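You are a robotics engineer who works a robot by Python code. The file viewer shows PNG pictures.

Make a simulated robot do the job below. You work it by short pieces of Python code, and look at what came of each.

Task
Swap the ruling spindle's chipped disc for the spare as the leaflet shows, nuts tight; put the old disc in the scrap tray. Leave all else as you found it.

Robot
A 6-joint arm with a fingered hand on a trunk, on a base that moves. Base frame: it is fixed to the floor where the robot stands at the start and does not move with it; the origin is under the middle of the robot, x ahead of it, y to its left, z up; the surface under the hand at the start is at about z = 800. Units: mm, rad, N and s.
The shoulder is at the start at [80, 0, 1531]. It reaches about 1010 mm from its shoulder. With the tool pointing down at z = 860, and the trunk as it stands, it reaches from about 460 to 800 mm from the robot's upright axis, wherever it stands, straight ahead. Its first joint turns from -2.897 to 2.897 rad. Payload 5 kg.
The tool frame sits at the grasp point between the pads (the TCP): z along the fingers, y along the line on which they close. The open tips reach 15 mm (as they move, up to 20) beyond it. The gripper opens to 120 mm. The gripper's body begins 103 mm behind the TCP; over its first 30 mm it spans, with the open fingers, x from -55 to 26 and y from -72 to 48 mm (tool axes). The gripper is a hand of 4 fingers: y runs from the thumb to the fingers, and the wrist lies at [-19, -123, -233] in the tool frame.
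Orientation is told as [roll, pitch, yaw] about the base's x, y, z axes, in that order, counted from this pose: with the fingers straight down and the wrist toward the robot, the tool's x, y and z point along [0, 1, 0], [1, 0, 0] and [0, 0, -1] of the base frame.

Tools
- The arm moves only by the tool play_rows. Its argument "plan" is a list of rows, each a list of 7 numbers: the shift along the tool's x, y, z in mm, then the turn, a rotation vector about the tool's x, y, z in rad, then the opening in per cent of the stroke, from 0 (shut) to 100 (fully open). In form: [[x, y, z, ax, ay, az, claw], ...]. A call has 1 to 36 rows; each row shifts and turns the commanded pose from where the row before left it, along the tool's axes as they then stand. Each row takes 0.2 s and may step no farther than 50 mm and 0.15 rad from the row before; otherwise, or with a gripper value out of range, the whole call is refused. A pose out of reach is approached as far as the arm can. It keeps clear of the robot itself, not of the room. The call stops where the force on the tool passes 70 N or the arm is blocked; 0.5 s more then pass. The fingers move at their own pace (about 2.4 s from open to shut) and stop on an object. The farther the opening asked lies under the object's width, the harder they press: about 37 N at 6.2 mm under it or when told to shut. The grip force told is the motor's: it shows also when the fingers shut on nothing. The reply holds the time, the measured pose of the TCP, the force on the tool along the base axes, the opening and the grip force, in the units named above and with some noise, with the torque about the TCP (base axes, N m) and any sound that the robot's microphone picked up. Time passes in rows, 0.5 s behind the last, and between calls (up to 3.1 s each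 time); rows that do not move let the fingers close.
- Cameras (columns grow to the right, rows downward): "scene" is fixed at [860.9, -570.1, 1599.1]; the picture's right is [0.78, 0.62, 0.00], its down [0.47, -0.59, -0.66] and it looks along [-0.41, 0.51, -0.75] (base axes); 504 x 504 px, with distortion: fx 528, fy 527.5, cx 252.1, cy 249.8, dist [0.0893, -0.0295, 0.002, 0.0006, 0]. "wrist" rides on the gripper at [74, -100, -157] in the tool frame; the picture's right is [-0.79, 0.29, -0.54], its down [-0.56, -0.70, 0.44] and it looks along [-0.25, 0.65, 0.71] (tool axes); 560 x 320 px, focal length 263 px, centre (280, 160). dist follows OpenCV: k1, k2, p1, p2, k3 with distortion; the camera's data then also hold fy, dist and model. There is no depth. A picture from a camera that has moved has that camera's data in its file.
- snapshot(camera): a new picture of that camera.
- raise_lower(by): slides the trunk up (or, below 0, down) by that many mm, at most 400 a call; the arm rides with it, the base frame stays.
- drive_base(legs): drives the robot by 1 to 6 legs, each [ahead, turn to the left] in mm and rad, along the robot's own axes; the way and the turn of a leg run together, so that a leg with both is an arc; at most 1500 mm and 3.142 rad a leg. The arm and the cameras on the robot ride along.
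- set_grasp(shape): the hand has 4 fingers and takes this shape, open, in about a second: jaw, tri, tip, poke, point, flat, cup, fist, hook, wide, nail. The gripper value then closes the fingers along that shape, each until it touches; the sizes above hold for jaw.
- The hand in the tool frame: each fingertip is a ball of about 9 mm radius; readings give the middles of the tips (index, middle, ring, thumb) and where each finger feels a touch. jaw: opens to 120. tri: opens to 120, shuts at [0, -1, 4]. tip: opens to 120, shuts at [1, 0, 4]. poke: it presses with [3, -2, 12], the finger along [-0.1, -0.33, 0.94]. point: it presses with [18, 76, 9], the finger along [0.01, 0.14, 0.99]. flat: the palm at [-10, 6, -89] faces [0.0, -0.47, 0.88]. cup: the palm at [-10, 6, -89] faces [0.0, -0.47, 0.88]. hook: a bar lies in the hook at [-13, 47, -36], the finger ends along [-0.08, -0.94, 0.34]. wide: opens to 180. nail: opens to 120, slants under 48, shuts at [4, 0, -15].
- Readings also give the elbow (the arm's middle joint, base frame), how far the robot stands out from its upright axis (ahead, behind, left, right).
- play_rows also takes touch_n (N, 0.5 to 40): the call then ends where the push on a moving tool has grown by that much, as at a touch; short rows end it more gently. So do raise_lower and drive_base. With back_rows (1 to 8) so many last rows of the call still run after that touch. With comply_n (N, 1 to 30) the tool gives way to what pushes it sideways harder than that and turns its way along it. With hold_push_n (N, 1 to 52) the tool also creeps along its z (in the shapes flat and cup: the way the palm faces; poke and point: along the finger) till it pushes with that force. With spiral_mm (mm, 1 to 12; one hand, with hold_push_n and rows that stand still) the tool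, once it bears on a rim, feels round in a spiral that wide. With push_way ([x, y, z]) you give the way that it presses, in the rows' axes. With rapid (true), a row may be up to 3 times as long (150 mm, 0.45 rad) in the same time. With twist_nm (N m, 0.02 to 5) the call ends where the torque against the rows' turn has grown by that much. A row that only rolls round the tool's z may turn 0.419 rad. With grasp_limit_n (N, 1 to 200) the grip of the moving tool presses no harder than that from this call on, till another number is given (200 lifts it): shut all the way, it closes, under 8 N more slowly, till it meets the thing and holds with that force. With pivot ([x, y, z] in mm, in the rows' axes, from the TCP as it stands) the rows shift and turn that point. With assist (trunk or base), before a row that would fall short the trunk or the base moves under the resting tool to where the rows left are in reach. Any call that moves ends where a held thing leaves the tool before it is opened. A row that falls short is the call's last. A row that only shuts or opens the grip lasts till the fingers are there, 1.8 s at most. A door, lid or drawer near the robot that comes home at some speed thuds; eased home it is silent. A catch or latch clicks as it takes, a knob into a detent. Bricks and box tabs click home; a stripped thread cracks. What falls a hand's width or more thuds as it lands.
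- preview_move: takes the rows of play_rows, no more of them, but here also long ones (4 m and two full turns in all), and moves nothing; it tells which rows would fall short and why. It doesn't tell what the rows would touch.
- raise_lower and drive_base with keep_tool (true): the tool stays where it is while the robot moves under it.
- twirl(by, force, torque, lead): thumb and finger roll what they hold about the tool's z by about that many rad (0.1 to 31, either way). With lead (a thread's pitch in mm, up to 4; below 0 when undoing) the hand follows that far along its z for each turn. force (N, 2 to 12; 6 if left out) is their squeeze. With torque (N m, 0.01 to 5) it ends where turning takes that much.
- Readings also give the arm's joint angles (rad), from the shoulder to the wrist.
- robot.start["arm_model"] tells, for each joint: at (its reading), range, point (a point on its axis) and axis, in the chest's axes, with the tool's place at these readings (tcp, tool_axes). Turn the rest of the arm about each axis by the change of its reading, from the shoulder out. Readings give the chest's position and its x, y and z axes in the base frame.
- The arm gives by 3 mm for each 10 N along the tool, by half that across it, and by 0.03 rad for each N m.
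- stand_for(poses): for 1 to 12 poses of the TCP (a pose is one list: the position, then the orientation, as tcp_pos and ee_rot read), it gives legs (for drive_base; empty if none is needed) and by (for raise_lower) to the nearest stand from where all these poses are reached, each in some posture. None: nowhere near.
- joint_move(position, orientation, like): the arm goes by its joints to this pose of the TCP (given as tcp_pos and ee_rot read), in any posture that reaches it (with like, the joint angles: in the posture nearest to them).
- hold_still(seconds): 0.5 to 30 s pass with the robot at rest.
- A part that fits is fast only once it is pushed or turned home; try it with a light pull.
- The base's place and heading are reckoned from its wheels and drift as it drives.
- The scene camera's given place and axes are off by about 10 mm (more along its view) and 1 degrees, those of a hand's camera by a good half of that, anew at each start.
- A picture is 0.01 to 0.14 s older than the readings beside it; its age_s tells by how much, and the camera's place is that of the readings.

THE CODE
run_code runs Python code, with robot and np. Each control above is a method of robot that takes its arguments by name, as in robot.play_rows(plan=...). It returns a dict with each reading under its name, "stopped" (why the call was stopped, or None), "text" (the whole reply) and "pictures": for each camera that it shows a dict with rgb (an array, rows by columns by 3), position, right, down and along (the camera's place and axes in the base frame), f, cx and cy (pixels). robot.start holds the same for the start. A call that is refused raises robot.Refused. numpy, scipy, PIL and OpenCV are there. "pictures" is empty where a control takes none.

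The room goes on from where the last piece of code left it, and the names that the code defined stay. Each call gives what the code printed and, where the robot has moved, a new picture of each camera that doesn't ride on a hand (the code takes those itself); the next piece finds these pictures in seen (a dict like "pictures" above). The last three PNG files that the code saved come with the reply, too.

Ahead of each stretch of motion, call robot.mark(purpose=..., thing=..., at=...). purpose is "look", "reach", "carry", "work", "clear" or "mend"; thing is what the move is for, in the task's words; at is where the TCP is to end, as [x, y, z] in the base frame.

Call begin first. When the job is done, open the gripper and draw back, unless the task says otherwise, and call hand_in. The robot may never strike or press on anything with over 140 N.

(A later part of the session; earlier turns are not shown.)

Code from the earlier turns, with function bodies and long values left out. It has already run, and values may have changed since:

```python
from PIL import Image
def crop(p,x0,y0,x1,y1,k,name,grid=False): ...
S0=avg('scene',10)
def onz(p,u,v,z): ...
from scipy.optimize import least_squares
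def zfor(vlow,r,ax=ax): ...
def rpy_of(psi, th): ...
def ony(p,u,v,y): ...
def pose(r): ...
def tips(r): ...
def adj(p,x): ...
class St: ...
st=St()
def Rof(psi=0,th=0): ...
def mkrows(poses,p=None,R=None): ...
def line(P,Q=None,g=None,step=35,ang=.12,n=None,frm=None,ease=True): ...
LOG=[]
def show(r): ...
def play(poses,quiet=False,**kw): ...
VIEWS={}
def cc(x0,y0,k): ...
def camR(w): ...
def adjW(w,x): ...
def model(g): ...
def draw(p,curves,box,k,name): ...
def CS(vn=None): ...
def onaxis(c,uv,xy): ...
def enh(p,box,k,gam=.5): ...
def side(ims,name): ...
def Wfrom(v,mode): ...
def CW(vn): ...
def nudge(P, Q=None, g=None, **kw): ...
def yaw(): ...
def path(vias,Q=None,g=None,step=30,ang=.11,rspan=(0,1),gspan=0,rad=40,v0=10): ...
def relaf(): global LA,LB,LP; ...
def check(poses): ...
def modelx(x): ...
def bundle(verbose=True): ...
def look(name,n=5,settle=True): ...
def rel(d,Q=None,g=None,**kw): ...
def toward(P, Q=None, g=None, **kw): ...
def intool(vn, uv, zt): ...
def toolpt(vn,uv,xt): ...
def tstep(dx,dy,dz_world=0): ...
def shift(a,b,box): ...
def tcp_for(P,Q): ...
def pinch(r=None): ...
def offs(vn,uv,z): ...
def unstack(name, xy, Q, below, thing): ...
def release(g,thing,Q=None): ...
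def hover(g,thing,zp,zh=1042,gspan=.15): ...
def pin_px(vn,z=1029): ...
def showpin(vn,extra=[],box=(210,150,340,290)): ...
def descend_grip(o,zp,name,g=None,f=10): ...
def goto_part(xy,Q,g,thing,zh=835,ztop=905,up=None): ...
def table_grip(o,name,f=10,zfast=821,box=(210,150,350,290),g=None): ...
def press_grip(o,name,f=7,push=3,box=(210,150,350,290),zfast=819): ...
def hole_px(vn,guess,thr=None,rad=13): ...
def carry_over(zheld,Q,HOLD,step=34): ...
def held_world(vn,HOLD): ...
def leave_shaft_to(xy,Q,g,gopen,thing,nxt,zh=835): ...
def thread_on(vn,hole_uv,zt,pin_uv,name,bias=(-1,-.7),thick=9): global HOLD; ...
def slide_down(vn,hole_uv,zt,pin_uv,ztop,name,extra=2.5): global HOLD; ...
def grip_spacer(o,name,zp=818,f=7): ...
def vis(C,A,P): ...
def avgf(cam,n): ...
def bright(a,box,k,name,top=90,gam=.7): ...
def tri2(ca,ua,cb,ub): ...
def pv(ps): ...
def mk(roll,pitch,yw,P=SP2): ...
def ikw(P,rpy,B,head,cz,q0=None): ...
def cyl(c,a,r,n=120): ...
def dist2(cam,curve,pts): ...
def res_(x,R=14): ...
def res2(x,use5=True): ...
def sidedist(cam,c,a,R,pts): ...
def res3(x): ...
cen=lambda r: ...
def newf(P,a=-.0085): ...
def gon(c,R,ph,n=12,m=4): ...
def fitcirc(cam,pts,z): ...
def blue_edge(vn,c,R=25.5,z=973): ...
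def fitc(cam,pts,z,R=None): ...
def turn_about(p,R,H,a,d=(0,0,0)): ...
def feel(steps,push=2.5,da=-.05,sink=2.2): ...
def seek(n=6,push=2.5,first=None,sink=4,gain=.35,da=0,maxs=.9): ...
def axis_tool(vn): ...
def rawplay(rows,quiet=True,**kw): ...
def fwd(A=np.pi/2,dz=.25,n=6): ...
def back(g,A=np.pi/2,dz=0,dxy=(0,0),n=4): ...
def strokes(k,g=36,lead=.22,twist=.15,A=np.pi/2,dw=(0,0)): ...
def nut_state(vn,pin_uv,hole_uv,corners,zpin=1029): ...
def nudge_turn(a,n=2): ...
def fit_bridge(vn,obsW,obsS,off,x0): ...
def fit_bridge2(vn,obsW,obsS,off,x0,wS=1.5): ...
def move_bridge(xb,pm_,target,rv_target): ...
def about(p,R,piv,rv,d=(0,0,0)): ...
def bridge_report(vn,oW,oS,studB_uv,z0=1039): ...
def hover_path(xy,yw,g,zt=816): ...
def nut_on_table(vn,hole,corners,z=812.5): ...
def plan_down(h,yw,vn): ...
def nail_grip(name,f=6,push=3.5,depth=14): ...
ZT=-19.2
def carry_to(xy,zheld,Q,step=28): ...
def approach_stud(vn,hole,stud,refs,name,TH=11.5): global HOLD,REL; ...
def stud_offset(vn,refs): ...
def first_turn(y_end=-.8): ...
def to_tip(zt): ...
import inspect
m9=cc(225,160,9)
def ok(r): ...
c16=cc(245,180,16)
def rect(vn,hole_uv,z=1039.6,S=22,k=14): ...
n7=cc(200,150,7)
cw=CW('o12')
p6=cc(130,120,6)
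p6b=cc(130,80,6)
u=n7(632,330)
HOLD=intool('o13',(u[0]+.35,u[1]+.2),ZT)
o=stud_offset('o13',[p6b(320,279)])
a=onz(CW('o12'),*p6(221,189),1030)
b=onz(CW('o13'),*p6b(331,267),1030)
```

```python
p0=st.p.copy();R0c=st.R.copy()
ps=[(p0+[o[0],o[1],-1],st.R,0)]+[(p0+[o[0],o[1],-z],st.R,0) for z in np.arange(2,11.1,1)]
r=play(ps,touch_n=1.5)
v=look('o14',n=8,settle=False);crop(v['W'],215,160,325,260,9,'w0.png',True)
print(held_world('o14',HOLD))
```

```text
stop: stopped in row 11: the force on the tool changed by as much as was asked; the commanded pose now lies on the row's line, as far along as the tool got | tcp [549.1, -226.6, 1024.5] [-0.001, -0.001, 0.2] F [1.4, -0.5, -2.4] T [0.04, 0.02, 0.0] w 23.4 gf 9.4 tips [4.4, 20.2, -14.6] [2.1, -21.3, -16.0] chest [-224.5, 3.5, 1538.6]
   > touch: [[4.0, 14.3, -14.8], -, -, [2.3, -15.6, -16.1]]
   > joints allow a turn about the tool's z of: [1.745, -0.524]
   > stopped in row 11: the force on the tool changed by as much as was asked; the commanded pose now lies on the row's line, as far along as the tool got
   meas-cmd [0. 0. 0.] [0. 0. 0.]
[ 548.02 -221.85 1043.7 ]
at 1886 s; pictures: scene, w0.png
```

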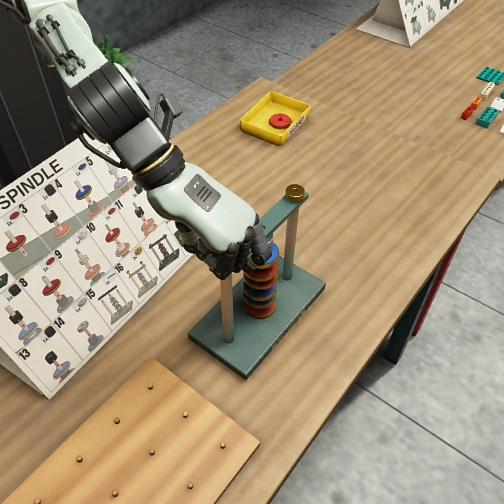

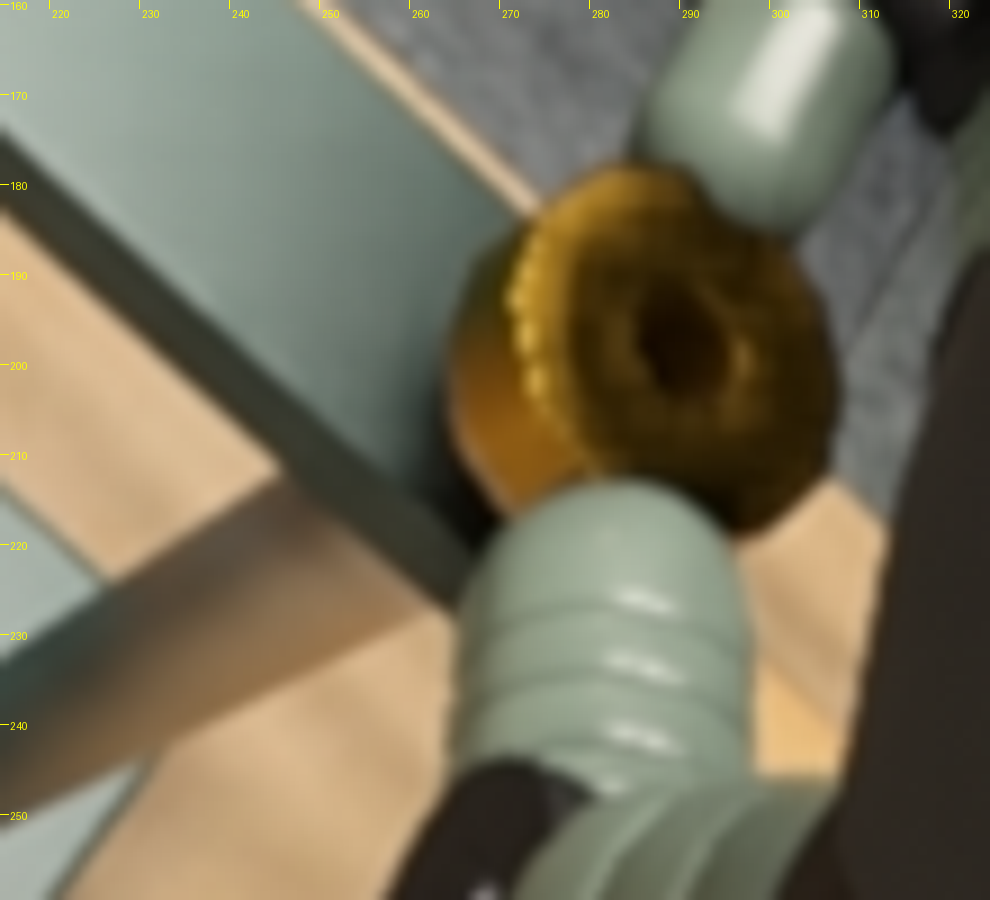

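```python
def first_turn(y_end=-.8,HT=None):
    HT=np.array([3.7,-.4,HOLD[2]]);z0=st.p[2];p,R=st.p.copy(),st.R.copy();A=yaw()-y_end;n=int(np.ceil(A/.12))
    ps=[(p,R,0)]*2+[(*turn_about(p,R,HT,-a),0) for a in np.linspace(A/n,A,n)];ps+=[ps[-1]]*2
    assert check(ps)
    r=play(ps,hold_push_n=2.5);print('dz',st.p[2]-z0)
    st.p=np.r_[ps[-1][0][:2],st.p[2]];st.R=ps[-1][1];print('nut top',(pose(r)[0]+pose(r)[1]@HOLD));return r
robot.mark(purpose='work',thing='second bridge nut',at=[549,-225,1024])
r=first_turn(-1.0)
v=look('o15',n=8,settle=False);crop(v['W'],215,160,325,260,9,'w0.png',True)
```

```text
14 rows; leaflet clearance 143 ik 0.0 every row is in reach
stop: None | tcp [545.3, -225.9, 1023.1] [0.009, -0.005, -0.996] F [-1.3, -3.0, 1.5] T [-0.02, -0.04, 0.03] w 22.3 gf 10.0 tips [4.4, 20.2, -14.6] [2.1, -21.3, -16.0] chest [-225.2, 4.0, 1539.6]
   > mean force: [-1.39, -2.14, 2.11]
   > touch: [[4.1, 14.6, -14.7], -, -, [3.6, -15.9, -17.1]]
   > joints allow a turn about the tool's z of: [0.698, -1.745]
   meas-cmd [0. 0. 0.] [0. 0. 0.]
dz -1.3999999999999773
nut top [ 549.12 -223.19 1042.34]
at 1889 s; pictures: scene, w0.png
```

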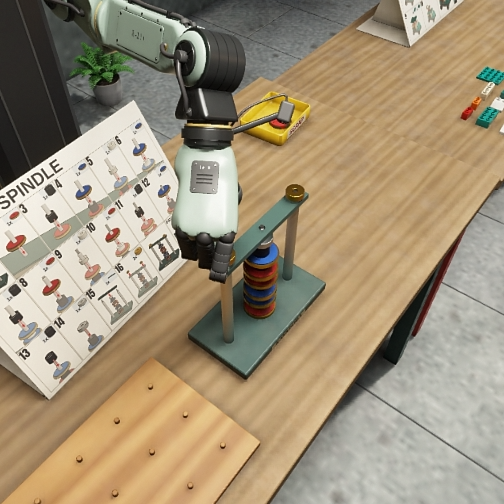

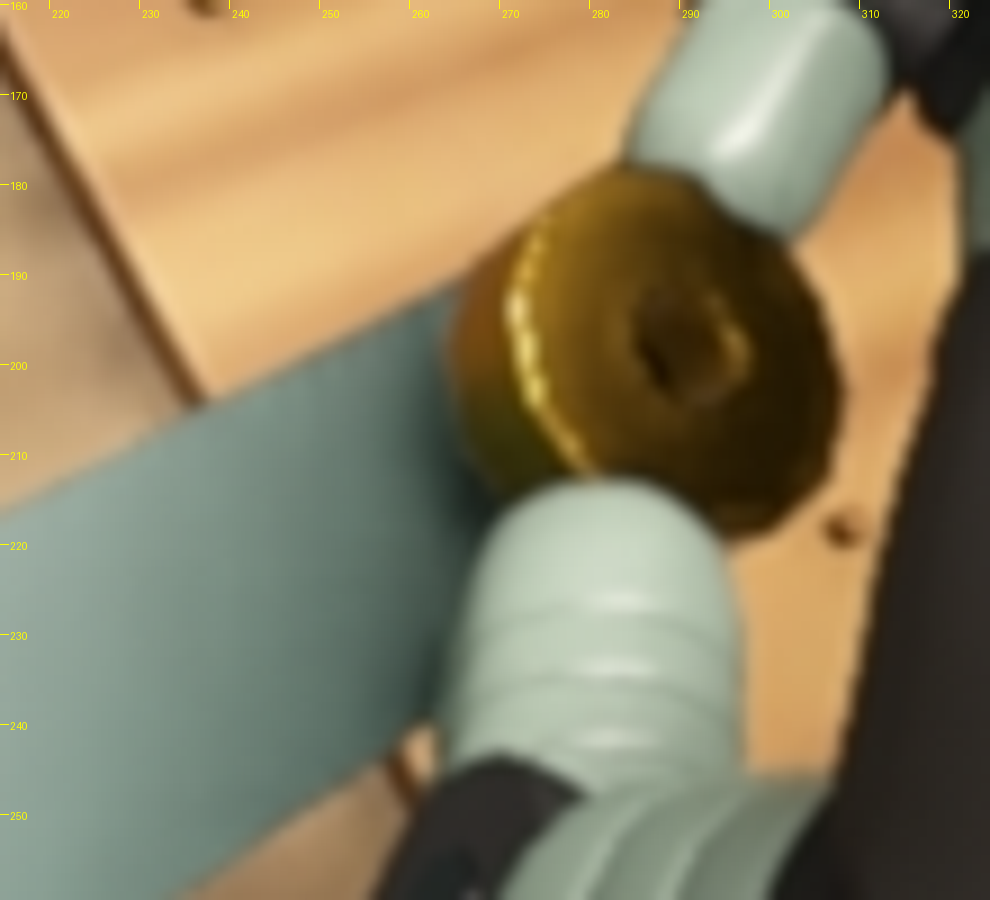

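```python
to_tip(1045.5)
n=8;rows=[[0,0,0,0,0,-.13,31]]+[[0,0,0,0,0,-(np.pi/2-.13)/n,31]]*n+[[0,0,0,0,0,0,31]]
print(robot.preview_move(plan=rows)['text'].split('\n')[0])
r=rawplay(rows,quiet=False)
v=look('o16',n=12,settle=False);crop(v['W'],245,180,305,240,16,'w0.png',True);crop(v['W'],130,60,330,260,5,'w1.png',True)
```

```text
every row is in reach
stop: None | tcp [548.8, -222.8, 1045.9] [-0.002, -0.002, 0.571] F [0.1, 0.1, 0.8] T [0.0, 0.01, 0.02] w 37.3 gf 0.0 tips [-0.3, 26.7, 5.1] [0.2, -28.1, 2.3] chest [-225.6, 4.7, 1539.4]
   > joints allow a turn about the tool's z of: [2.269, -0.175]
at 1895 s; pictures: scene, w0.png, w1.png
```

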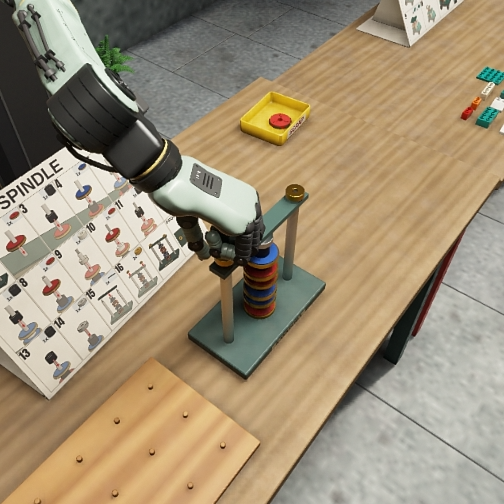

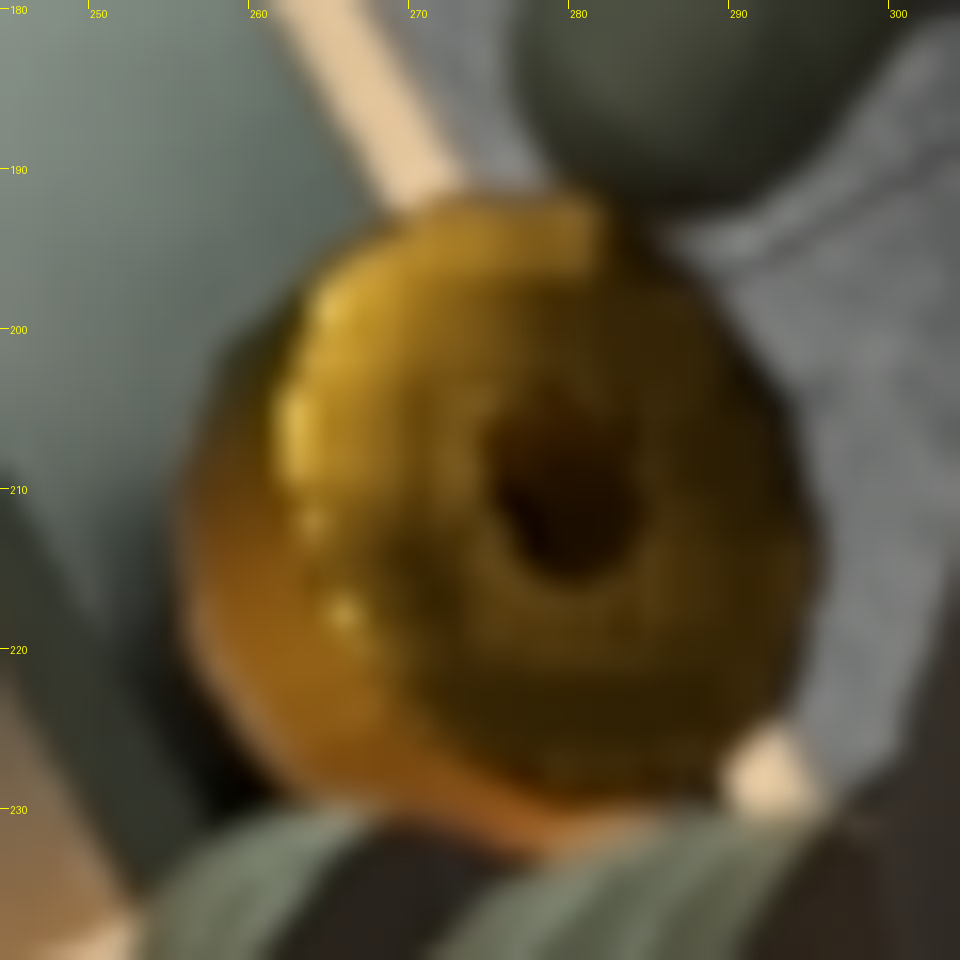

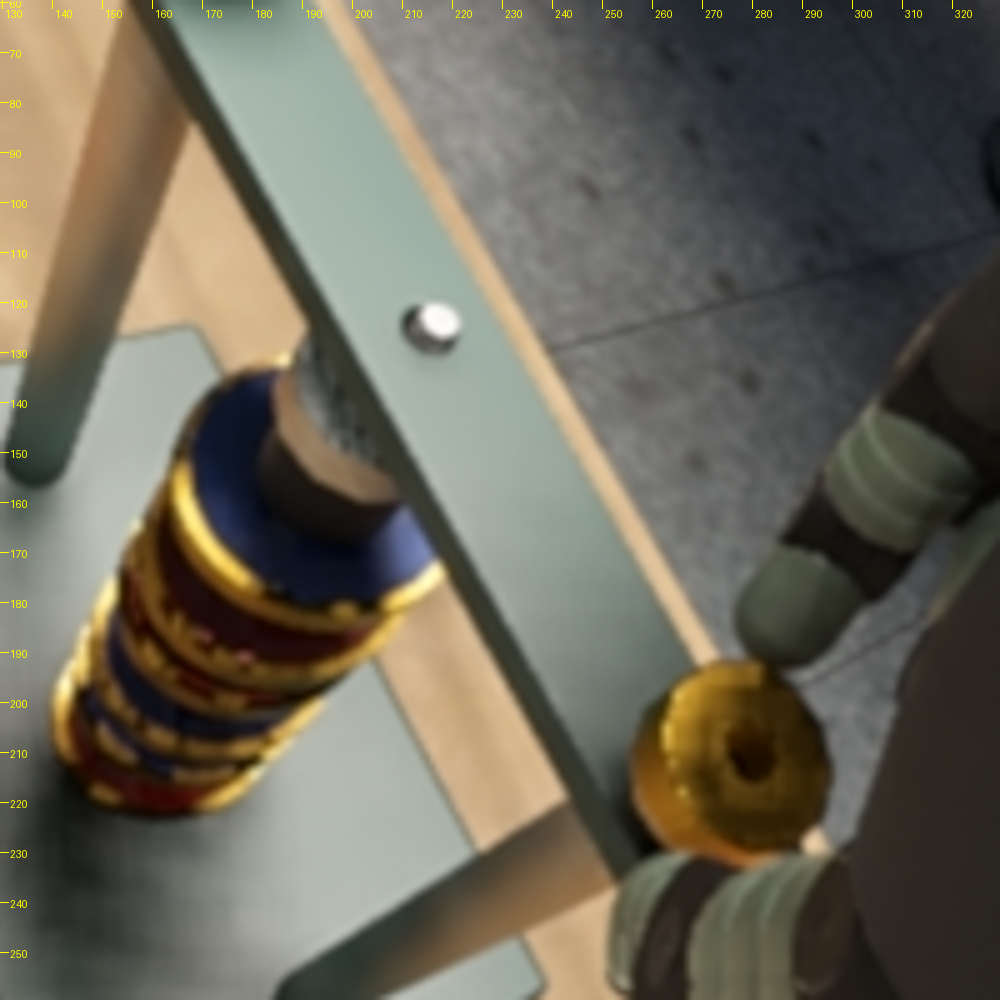

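```python
p5=cc(130,60,5)
def stateA(vn,pin_uv,hole_uv):
    cw=CW(vn);P=onz(cw,*pin_uv,1028);ax=P[:2]+REL[0];H=onaxis(cw,hole_uv,ax)
    p_,R_=pose(VIEWS[vn]['r']);print(vn,'axis',ax,'top',H,'in tool',R_.T@(H-p_));return H
H=stateA('o16',p5(432,328),c16(562,488))
cw=CW('o16');pts=[(430,195),(585,192),(320,275),(277,420),(790,400),(828,555),(795,720),(700,275)]
C=np.array([onz(cw,*c16(*p),H[2])[:2] for p in pts]);d=C-H[:2]
ang=np.arctan2(d[:,1],d[:,0]);print(np.linalg.norm(d,axis=1),ang%(np.pi/6),np.angle(np.exp(12j*ang).mean())/12+np.pi/12)
print(intool('m9',m9(490,438),2),intool('m10',m9(478,443),1.5),intool('m17',c16(505,500),2.8))
```

```text
o16 axis [ 549.07 -222.93] top [ 549.07 -222.94 1044.37] in tool [-0.26  0.15  1.53]
[14.56 14.94 14.78 14.69 14.55 14.7  15.16 14.43] [0.4  0.32 0.4  0.39 0.38 0.38 0.33 0.36] 0.1084792348299482
[0.53 1.44 2.  ] [1.58 0.11 1.5 ] [ 1.62 -1.2   2.8 ]
at 1895 s; pictures: none, as the robot has not moved
```

```python
robot.mark(purpose='work',thing='second bridge nut',at=[549,-223,1042])
r=rawplay([[-1.2,.3,.3,0,0,0,31]]+fwd(dz=.2),grasp_limit_n=10);print(r['t'],r['stopped'],r['tcp_pos'],r['ee_rot'],r['contact_force'],r['torque'],r['gripper_width'],r['gripper_force'],r['touch'])
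if ok(r):
  for i in range(2):
    r=strokes(2,g=31,lead=.22);print('  ',r['touch'])
    if not ok(r): break
v=look('o17',n=10,settle=False);crop(v['W'],245,180,305,240,16,'w0.png',True);crop(v['W'],100,150,330,320,4,'w1.png',True)
```

```text
1898.5 None [547.8, -223.3, 1044.3] [0.004, 0.001, -1.002] [-3.3, -0.7, 0.1] [-0.02, 0.01, 0.04] 26.2 10.2 [[2.4, 13.1, 5.7], None, None, [-2.1, -14.8, 2.7]]
1909.8 None [548.1, -225.4, 1044.6] [0.002, -0.003, -1.001] [-2.7, 0.4, -0.1] [-0.05, -0.01, 0.06] 23.0 10.2 
   [[2.4, 13.0, 5.3], None, None, [-1.3, -16.6, 3.7]]
1920.8 None [548.5, -224.2, 1042.8] [0.005, 0.0, -1.001] [-1.7, 0.7, 0.5] [-0.04, 0.02, 0.03] 26.5 9.3 
   [[1.1, 13.9, 4.1], None, None, [1.3, -14.3, 3.3]]
at 1921 s; pictures: scene, w0.png, w1.png
```

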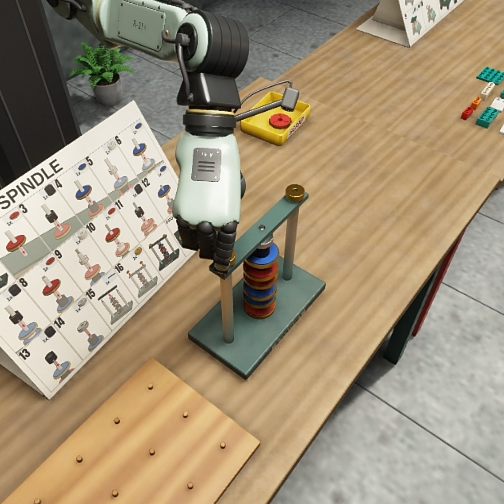

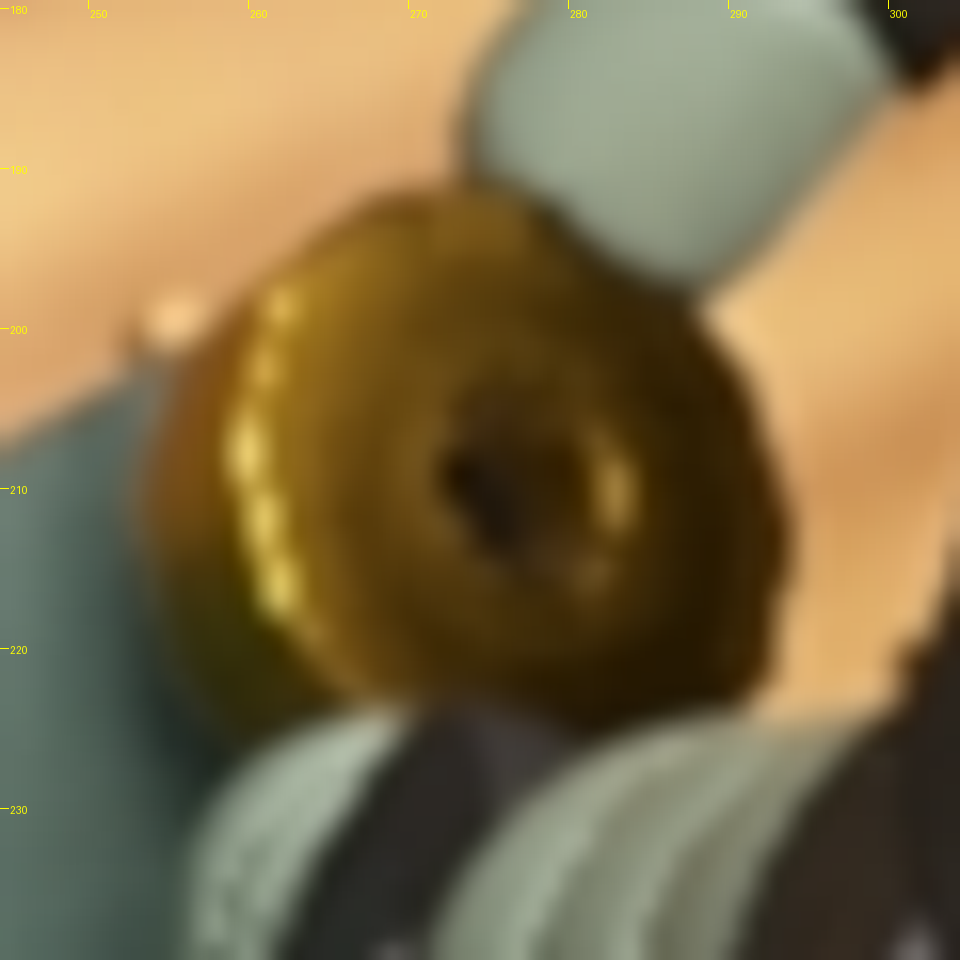

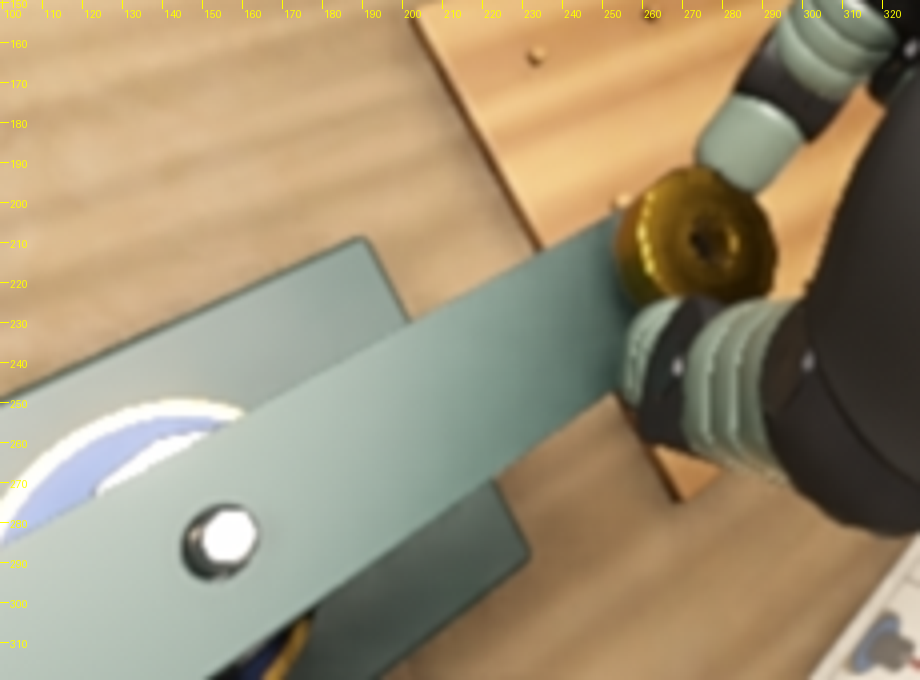

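```python
p4=cc(100,150,4)
H=stateA('o17',p4(220,542),c16(520,490));print(st.p)
if H[2]<1043.9:
  for i in range(4):
    r=strokes(2,g=31,lead=.2,dw=(-.4,0) if i==0 else (0,0));print('  ',r['touch'])
    if not ok(r): break
  v=look('o18',n=10,settle=False);crop(v['W'],245,180,305,240,16,'w0.png',True);crop(v['W'],100,150,330,320,4,'w1.png',True);print(st.p)
```

```text
o17 axis [ 549.6  -221.19] top [ 549.29 -221.19 1042.83] in tool [ 2.29 -2.11 -0.02]
[ 548.37 -224.1  1044.12]
1931.8 None [547.7, -223.7, 1042.3] [0.006, 0.0, -1.001] [-2.8, 1.2, 0.2] [0.03, 0.0, 0.04] 24.9 9.6 
   [[2.3, 13.9, 3.4], None, None, [-1.3, -14.3, 3.4]]
1943.2 None [548.2, -223.5, 1042.6] [0.004, -0.004, -1.009] [-2.2, 3.7, -0.8] [0.06, 0.0, 0.04] 26.5 10.1 
   [[0.3, 12.7, 4.0], None, None, [-0.2, -15.0, 3.8]]
1954.2 None [547.9, -222.7, 1042.9] [0.007, -0.004, -0.998] [-2.2, 1.2, 0.4] [0.02, 0.03, -0.01] 26.1 9.9 
   [[0.0, 13.5, 3.8], None, None, [-0.6, -14.9, 3.5]]
1965.2 None [548.0, -224.8, 1042.8] [-0.001, 0.002, -1.005] [-0.5, 1.1, 0.3] [0.0, -0.01, 0.0] 24.5 10.3 
   [[-1.1, 13.6, 5.1], None, None, [1.9, -16.2, 2.8]]
[ 547.97 -224.1  1042.52]
at 1965 s; pictures: scene, w0.png, w1.png
```

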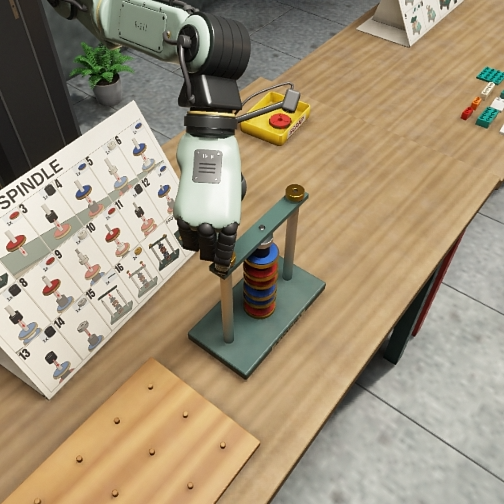

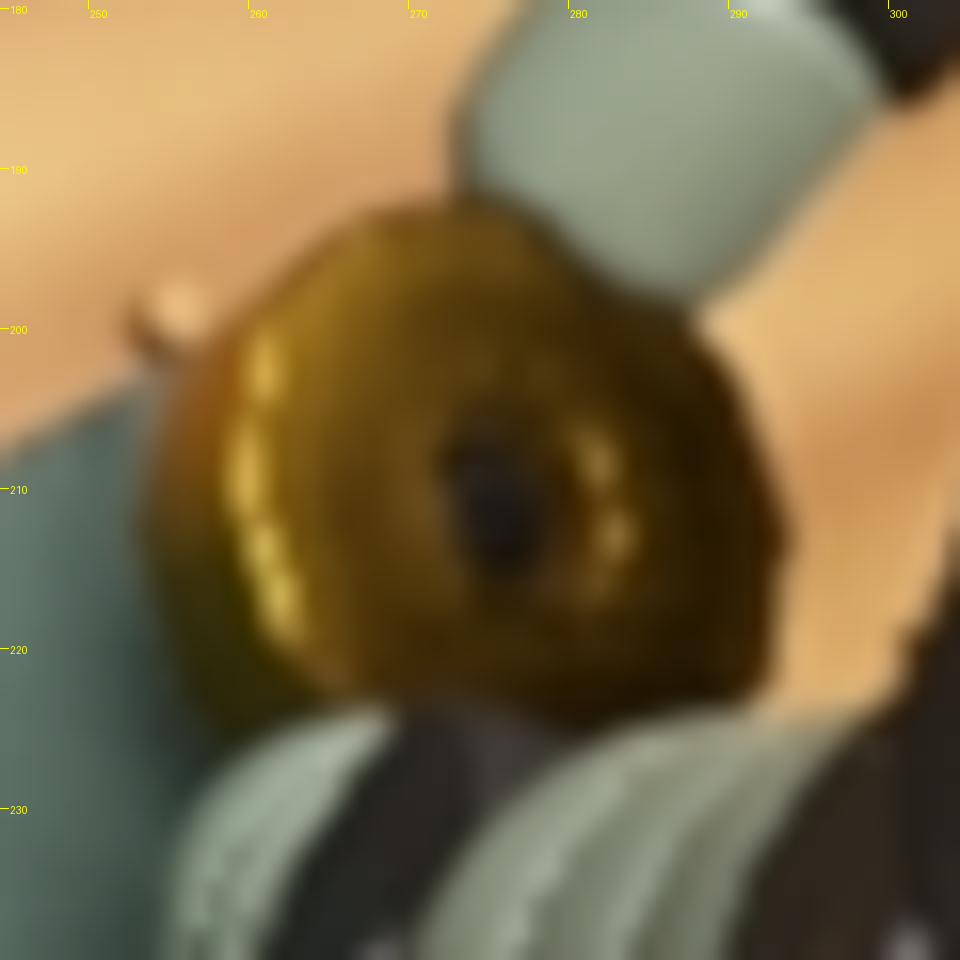

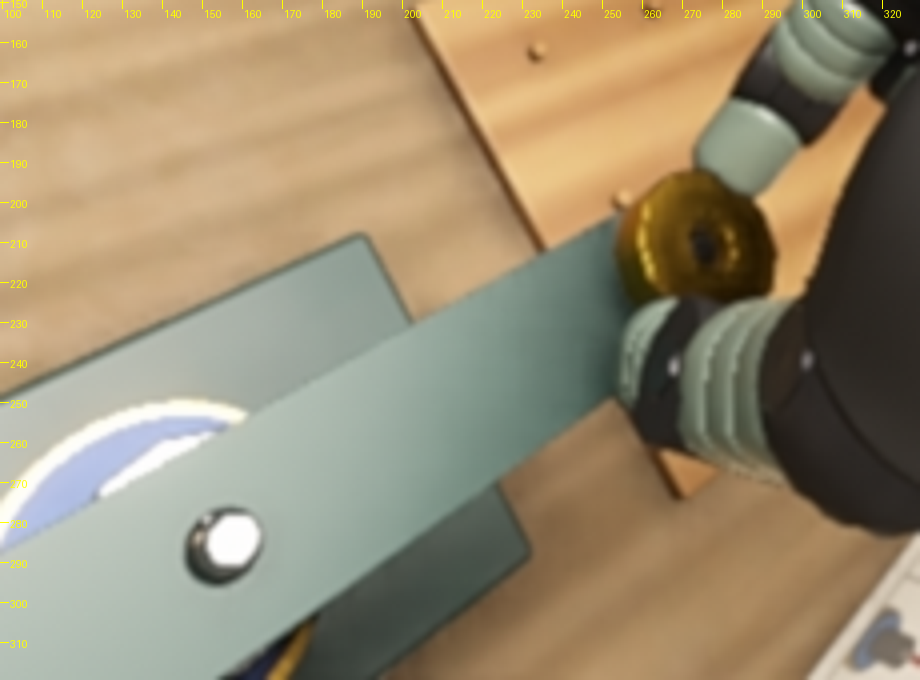

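```python
for i in range(7):
    pb=st.p.copy()
    r=strokes(1,g=31,lead=.06,twist=.09);print('  ',r['touch'],st.p)
    if not ok(r): break
v=look('o19',n=10,settle=False);crop(v['W'],240,180,300,240,16,'w0.png',True)
```

```text
1970.9 None [548.2, -224.4, 1042.9] [0.005, -0.003, -1.002] [0.0, 0.0, -0.2] [0.0, 0.01, 0.0] 24.4 9.9 
   [[1.2, 14.0, 5.3], None, None, [-0.2, -15.3, 3.4]] [ 547.97 -224.1  1042.46]
1976.9 None [548.0, -225.5, 1041.8] [0.003, -0.004, -1.001] [-0.9, -0.5, 0.2] [-0.04, -0.06, 0.04] 25.9 10.2 
   [[1.0, 13.6, 5.3], None, None, [0.3, -15.4, 3.2]] [ 547.97 -224.1  1042.4 ]
1982.6 None [548.6, -223.9, 1040.8] [0.003, -0.004, -0.999] [-0.3, 1.1, 0.4] [0.04, 0.02, 0.04] 23.6 10.4 
   [[0.4, 13.0, 5.3], None, None, [0.9, -16.1, 2.9]] [ 547.97 -224.1  1042.34]
1988.7 stopped in row 15: the torque grew by the amount asked; the commanded pose is now the measured one [549.3, -225.2, 1042.1] [0.009, -0.005, -0.966] [-1.1, 0.9, 0.3] [0.04, 0.02, 0.22] 23.5 9.9 
   [[0.0, 12.7, 4.6], None, None, [-2.1, -16.0, 3.0]] [ 549.3 -225.2 1042.1]
at 1989 s; pictures: scene, w0.png
```

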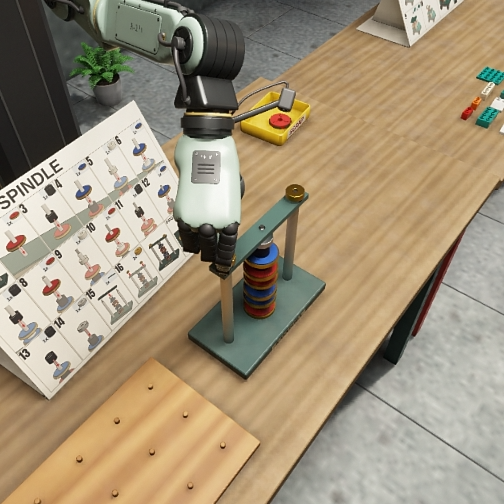

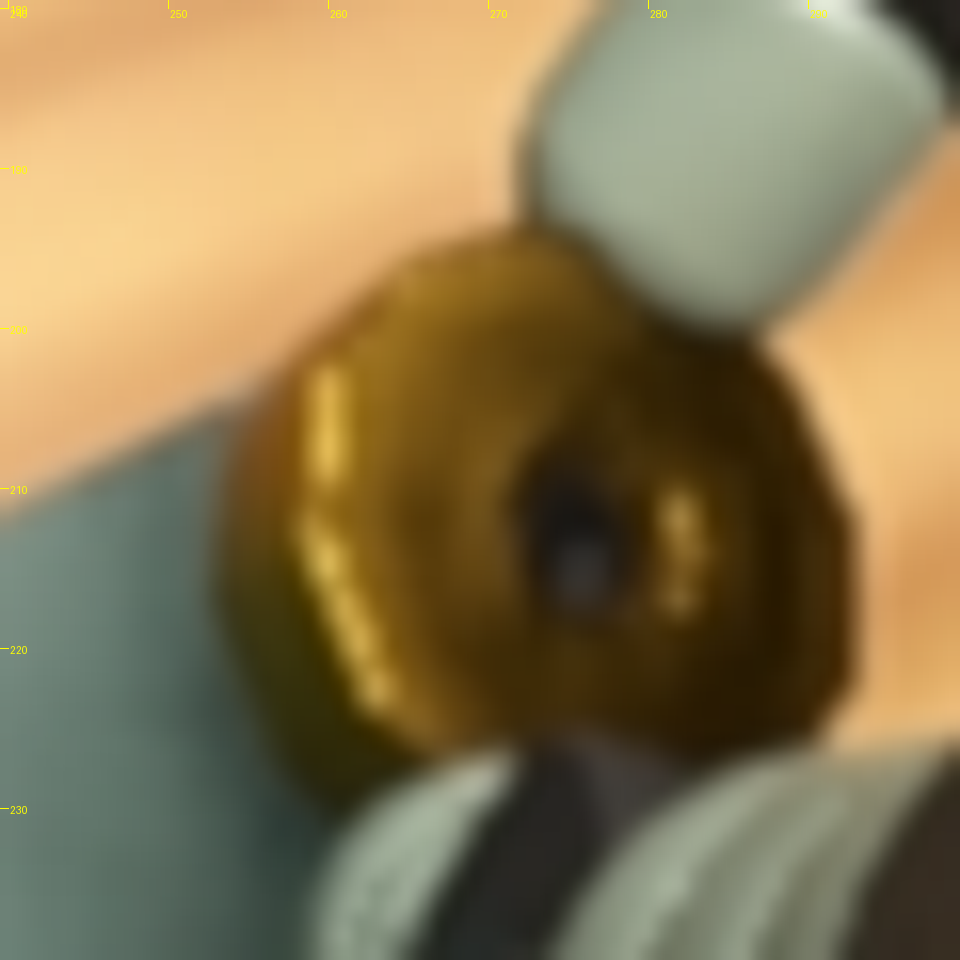

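```python
r=rawplay([[0,0,0,0,0,.02,0],[0,0,0,0,0,.02,0],[0,0,0,0,0,0,0],[0,0,0,0,0,0,0]],grasp_limit_n=21)
print(r['ee_rot'][2],r['torque'],r.get('mean force'),r['gripper_force'],r['fingertips'][0],r['fingertips'][3],r['tcp_pos'])
for i in range(3):
    if r['torque'][2]>.31 or np.linalg.norm(r['mean force'][:2])>6: break
    r=nudge_turn(.06);print('   ',r['fingertips'][0],r['fingertips'][3],r['tcp_pos'])
v=look('o20',n=10,settle=False);crop(v['W'],240,180,300,240,16,'w0.png',True)
```

```text
-1.004 [-0.02, -0.01, 0.29] [-0.84, -0.15, 0.54] 21.1 [1.9, 18.8, 4.5] [-2.5, -23.0, 2.6] [548.9, -225.3, 1042.0]
-1.063 T [-0.02, 0.03, 0.31] F [-2.0, -1.07, 0.64] 21.4 20.8 [[0.4, 13.1, 4.5], None, None, [0.2, -16.2, 3.0]] 
    [1.9, 18.8, 4.5] [-2.4, -23.0, 2.7] [547.7, -226.2, 1041.1]
-1.12 T [0.02, 0.01, 0.38] F [-2.67, -1.02, 0.08] 20.0 21.1 [[0.2, 13.2, 4.6], None, None, [1.5, -15.4, 3.0]] 
    [1.4, 19.5, 5.1] [-0.7, -23.4, 3.4] [548.7, -225.4, 1041.4]
at 1992 s; pictures: scene, w0.png
```

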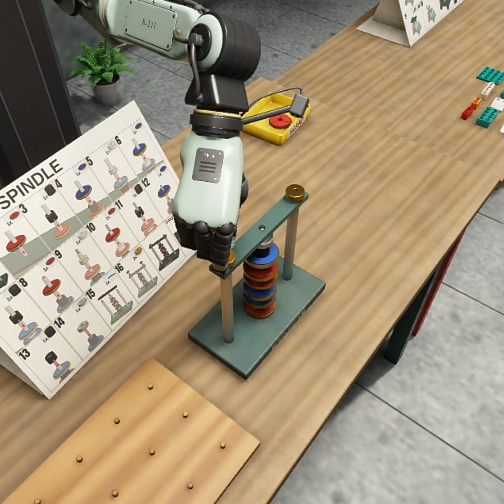

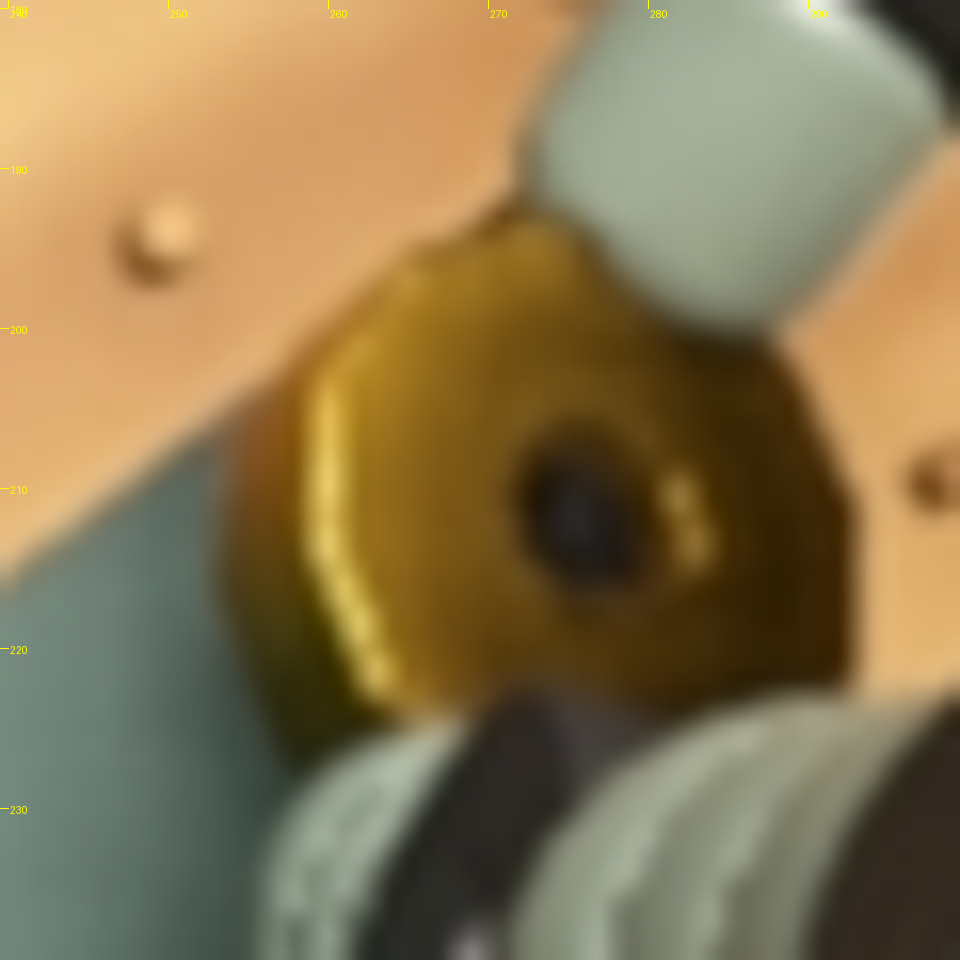

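```python
c16a=cc(240,180,16)
def phase(vn,f,hole,pts,z=1039.6):
    cw=CW(vn);h=onz(cw,*f(*hole),z);C=np.array([onz(cw,*f(*p),z)[:2] for p in pts])
    s=least_squares(lambda x:np.linalg.norm(C-x[:2],axis=1)-14.8,h[:2]);d=C-s.x;ang=np.arctan2(d[:,1],d[:,0])
    print(vn,VIEWS[vn]['r']['ee_rot'][2],np.round(s.x-h[:2],1),ang%(np.pi/6),'phase',round(np.angle(np.exp(12j*ang).mean())/12%(np.pi/6),3))
phase('m15',c16,(558,602),[(445,292),(570,292),(700,375),(795,495),(828,660),(335,372),(275,510)])
phase('m17',c16,(505,500),[(410,207),(275,275),(212,445),(745,425),(775,600)])
phase('m19',c16,(530,490),[(398,197),(545,195),(675,280),(760,385),(803,545),(285,290),(248,445)])
phase('o18',c16,(510,505),[(365,210),(490,198),(735,365),(792,535),(770,690),(228,490)])
phase('o19',c16a,(578,530),[(410,255),(530,228),(790,370),(858,520),(856,685),(300,530),(365,710)])
phase('o20',c16a,(578,515),[(410,250),(790,360),(858,505),(856,680),(308,545),(370,700)])
print([k for k in VIEWS if 1640<VIEWS[k]['r']['t']<1690],[VIEWS[k]['r']['t'] for k in VIEWS if 1640<VIEWS[k]['r']['t']<1690])
ks=[k for k in VIEWS if 1655<VIEWS[k]['r']['t']<1672]
ims=[np.array(enh(VIEWS[k]['W'],(240,170,310,245),8,.6)) for k in ks]
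Image.fromarray(np.hstack(ims)).save('w0.png');print([(k,VIEWS[k]['r']['ee_rot'][2],VIEWS[k]['r']['torque'][2]) for k in ks])
```

```text
m15 0.298 [ 0.2 -0.1] [0.04 0.1  0.1  0.14 0.12 0.04 0.04] phase 0.081
m17 0.183 [-0.4 -0.3] [0.37 0.44 0.01 0.49 0.44] phase 0.456
m19 0.106 [ 0.  -0.3] [0.46 0.42 0.41 0.5  0.49 0.5  0.51] phase 0.471
o18 -1.005 [-0.1 -0.7] [0.48 0.   0.01 0.49 0.48 0.04] phase 0.511
o19 -0.966 [-0.6 -0.5] [0.09 0.15 0.15 0.16 0.14 0.09 0.11] phase 0.126
o20 -1.12 [-0.8 -0.4] [0.48 0.52 0.01 0.48 0.01 0.49] phase 0.507
['n18', 'n19', 'n20', 'n21', 'br1', 'br2', 'br3', 'br4', 'br5'] [1656.0, 1658.5, 1661.2, 1667.4, 1673.7, 1680.5, 1682.0, 1687.3, 1689.6]
[('n18', -0.976, 0.13), ('n19', -0.976, 0.01), ('n20', 0.202, 0.02), ('n21', -0.184, 0.37)]
at 1992 s; pictures: none, as the robot has not moved
```

```python
seenr=set()
def scan(o,name,dep=0):
    if id(o) in seenr or dep>3: return
    seenr.add(id(o))
    if isinstance(o,dict):
        t=o.get('text') if isinstance(o.get('text',None),str) else None
        if t and ('roll' in t or 'stroke' in t): print(name,o.get('t'),o.get('torque'),o.get('gripper_force'),[l for l in t.split('\n') if 'roll' in l or 'stroke' in l])
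        if not t:
            for k,x in o.items():
                if isinstance(x,(dict,list)): scan(x,f'{name}.{k}',dep+1)
    elif isinstance(o,list) and len(o)<1000:
        for i,x in enumerate(o):
            if isinstance(x,dict): scan(x,f'{name}[{i}]',dep+1)
for k,x in list(globals().items()):
    if isinstance(x,(dict,list)) and not k.startswith('_'): scan(x,k)
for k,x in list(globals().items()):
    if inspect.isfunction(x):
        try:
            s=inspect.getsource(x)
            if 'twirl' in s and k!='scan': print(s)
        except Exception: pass
for k in VIEWS:
    r_=VIEWS[k]['r']
    if r_['t']<1125: print(k,r_['t'],r_['ee_rot'][2],r_['torque'][2],r_['gripper_force'],end=' | ')
```

```text
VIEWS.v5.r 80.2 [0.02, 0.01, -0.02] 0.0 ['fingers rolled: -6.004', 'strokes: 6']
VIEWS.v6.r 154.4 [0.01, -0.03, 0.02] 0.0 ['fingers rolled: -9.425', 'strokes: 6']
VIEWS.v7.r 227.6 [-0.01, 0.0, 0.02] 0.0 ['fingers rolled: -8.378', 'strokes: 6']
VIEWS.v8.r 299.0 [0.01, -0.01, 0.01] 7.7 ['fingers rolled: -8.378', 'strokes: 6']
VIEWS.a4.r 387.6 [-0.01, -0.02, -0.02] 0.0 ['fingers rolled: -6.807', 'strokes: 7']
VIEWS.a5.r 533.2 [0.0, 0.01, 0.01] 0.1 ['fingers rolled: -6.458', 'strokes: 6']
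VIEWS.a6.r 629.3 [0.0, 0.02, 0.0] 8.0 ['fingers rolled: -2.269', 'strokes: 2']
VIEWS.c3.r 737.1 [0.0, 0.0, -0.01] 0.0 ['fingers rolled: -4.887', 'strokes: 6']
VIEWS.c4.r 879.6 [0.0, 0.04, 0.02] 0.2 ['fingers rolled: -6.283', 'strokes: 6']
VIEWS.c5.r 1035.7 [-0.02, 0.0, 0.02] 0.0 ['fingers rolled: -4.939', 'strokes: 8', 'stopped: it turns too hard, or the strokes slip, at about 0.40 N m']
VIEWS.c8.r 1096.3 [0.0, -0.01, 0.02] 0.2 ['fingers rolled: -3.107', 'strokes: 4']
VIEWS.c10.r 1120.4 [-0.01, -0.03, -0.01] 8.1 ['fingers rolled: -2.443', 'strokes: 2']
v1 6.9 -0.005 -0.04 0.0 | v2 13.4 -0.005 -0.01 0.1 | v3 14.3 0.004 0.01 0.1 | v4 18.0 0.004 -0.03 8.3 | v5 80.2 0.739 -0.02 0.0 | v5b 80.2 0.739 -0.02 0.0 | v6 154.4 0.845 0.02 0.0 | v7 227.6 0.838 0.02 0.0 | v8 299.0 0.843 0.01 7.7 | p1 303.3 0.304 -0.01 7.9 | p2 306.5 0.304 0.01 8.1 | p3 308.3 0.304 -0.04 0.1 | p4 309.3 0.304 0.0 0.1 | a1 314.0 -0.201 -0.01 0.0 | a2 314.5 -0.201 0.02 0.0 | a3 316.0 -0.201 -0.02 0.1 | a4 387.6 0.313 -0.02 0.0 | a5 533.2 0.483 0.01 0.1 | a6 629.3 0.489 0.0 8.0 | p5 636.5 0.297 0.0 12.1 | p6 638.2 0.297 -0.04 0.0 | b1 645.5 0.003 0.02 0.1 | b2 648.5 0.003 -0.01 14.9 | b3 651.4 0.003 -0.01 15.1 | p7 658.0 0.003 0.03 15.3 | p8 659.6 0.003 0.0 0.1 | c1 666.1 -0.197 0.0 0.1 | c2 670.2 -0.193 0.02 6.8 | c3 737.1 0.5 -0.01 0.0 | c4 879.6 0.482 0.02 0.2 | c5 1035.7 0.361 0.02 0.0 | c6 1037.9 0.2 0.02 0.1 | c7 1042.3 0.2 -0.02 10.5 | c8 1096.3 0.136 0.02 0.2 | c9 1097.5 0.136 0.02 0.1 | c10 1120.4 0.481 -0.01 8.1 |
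at 1992 s; pictures: none, as the robot has not moved
```

```python
print(S0.keys())
im=Image.fromarray(S0['rgb']).crop((0,90,220,410)).resize((220*5,320*5),Image.LANCZOS);im.save('w0.png')
im=Image.fromarray(VIEWS['o6']['S']['rgb']).crop((90,180,215,330)).resize((125*9,150*9),Image.LANCZOS);im.save('w1.png')
```

```text
dict_keys(['position', 'right', 'down', 'along', 'f', 'cx', 'cy', 'fy', 'dist', 'model', 'age_s', 'rgb'])
at 1992 s; pictures: w0.png, w1.png
```

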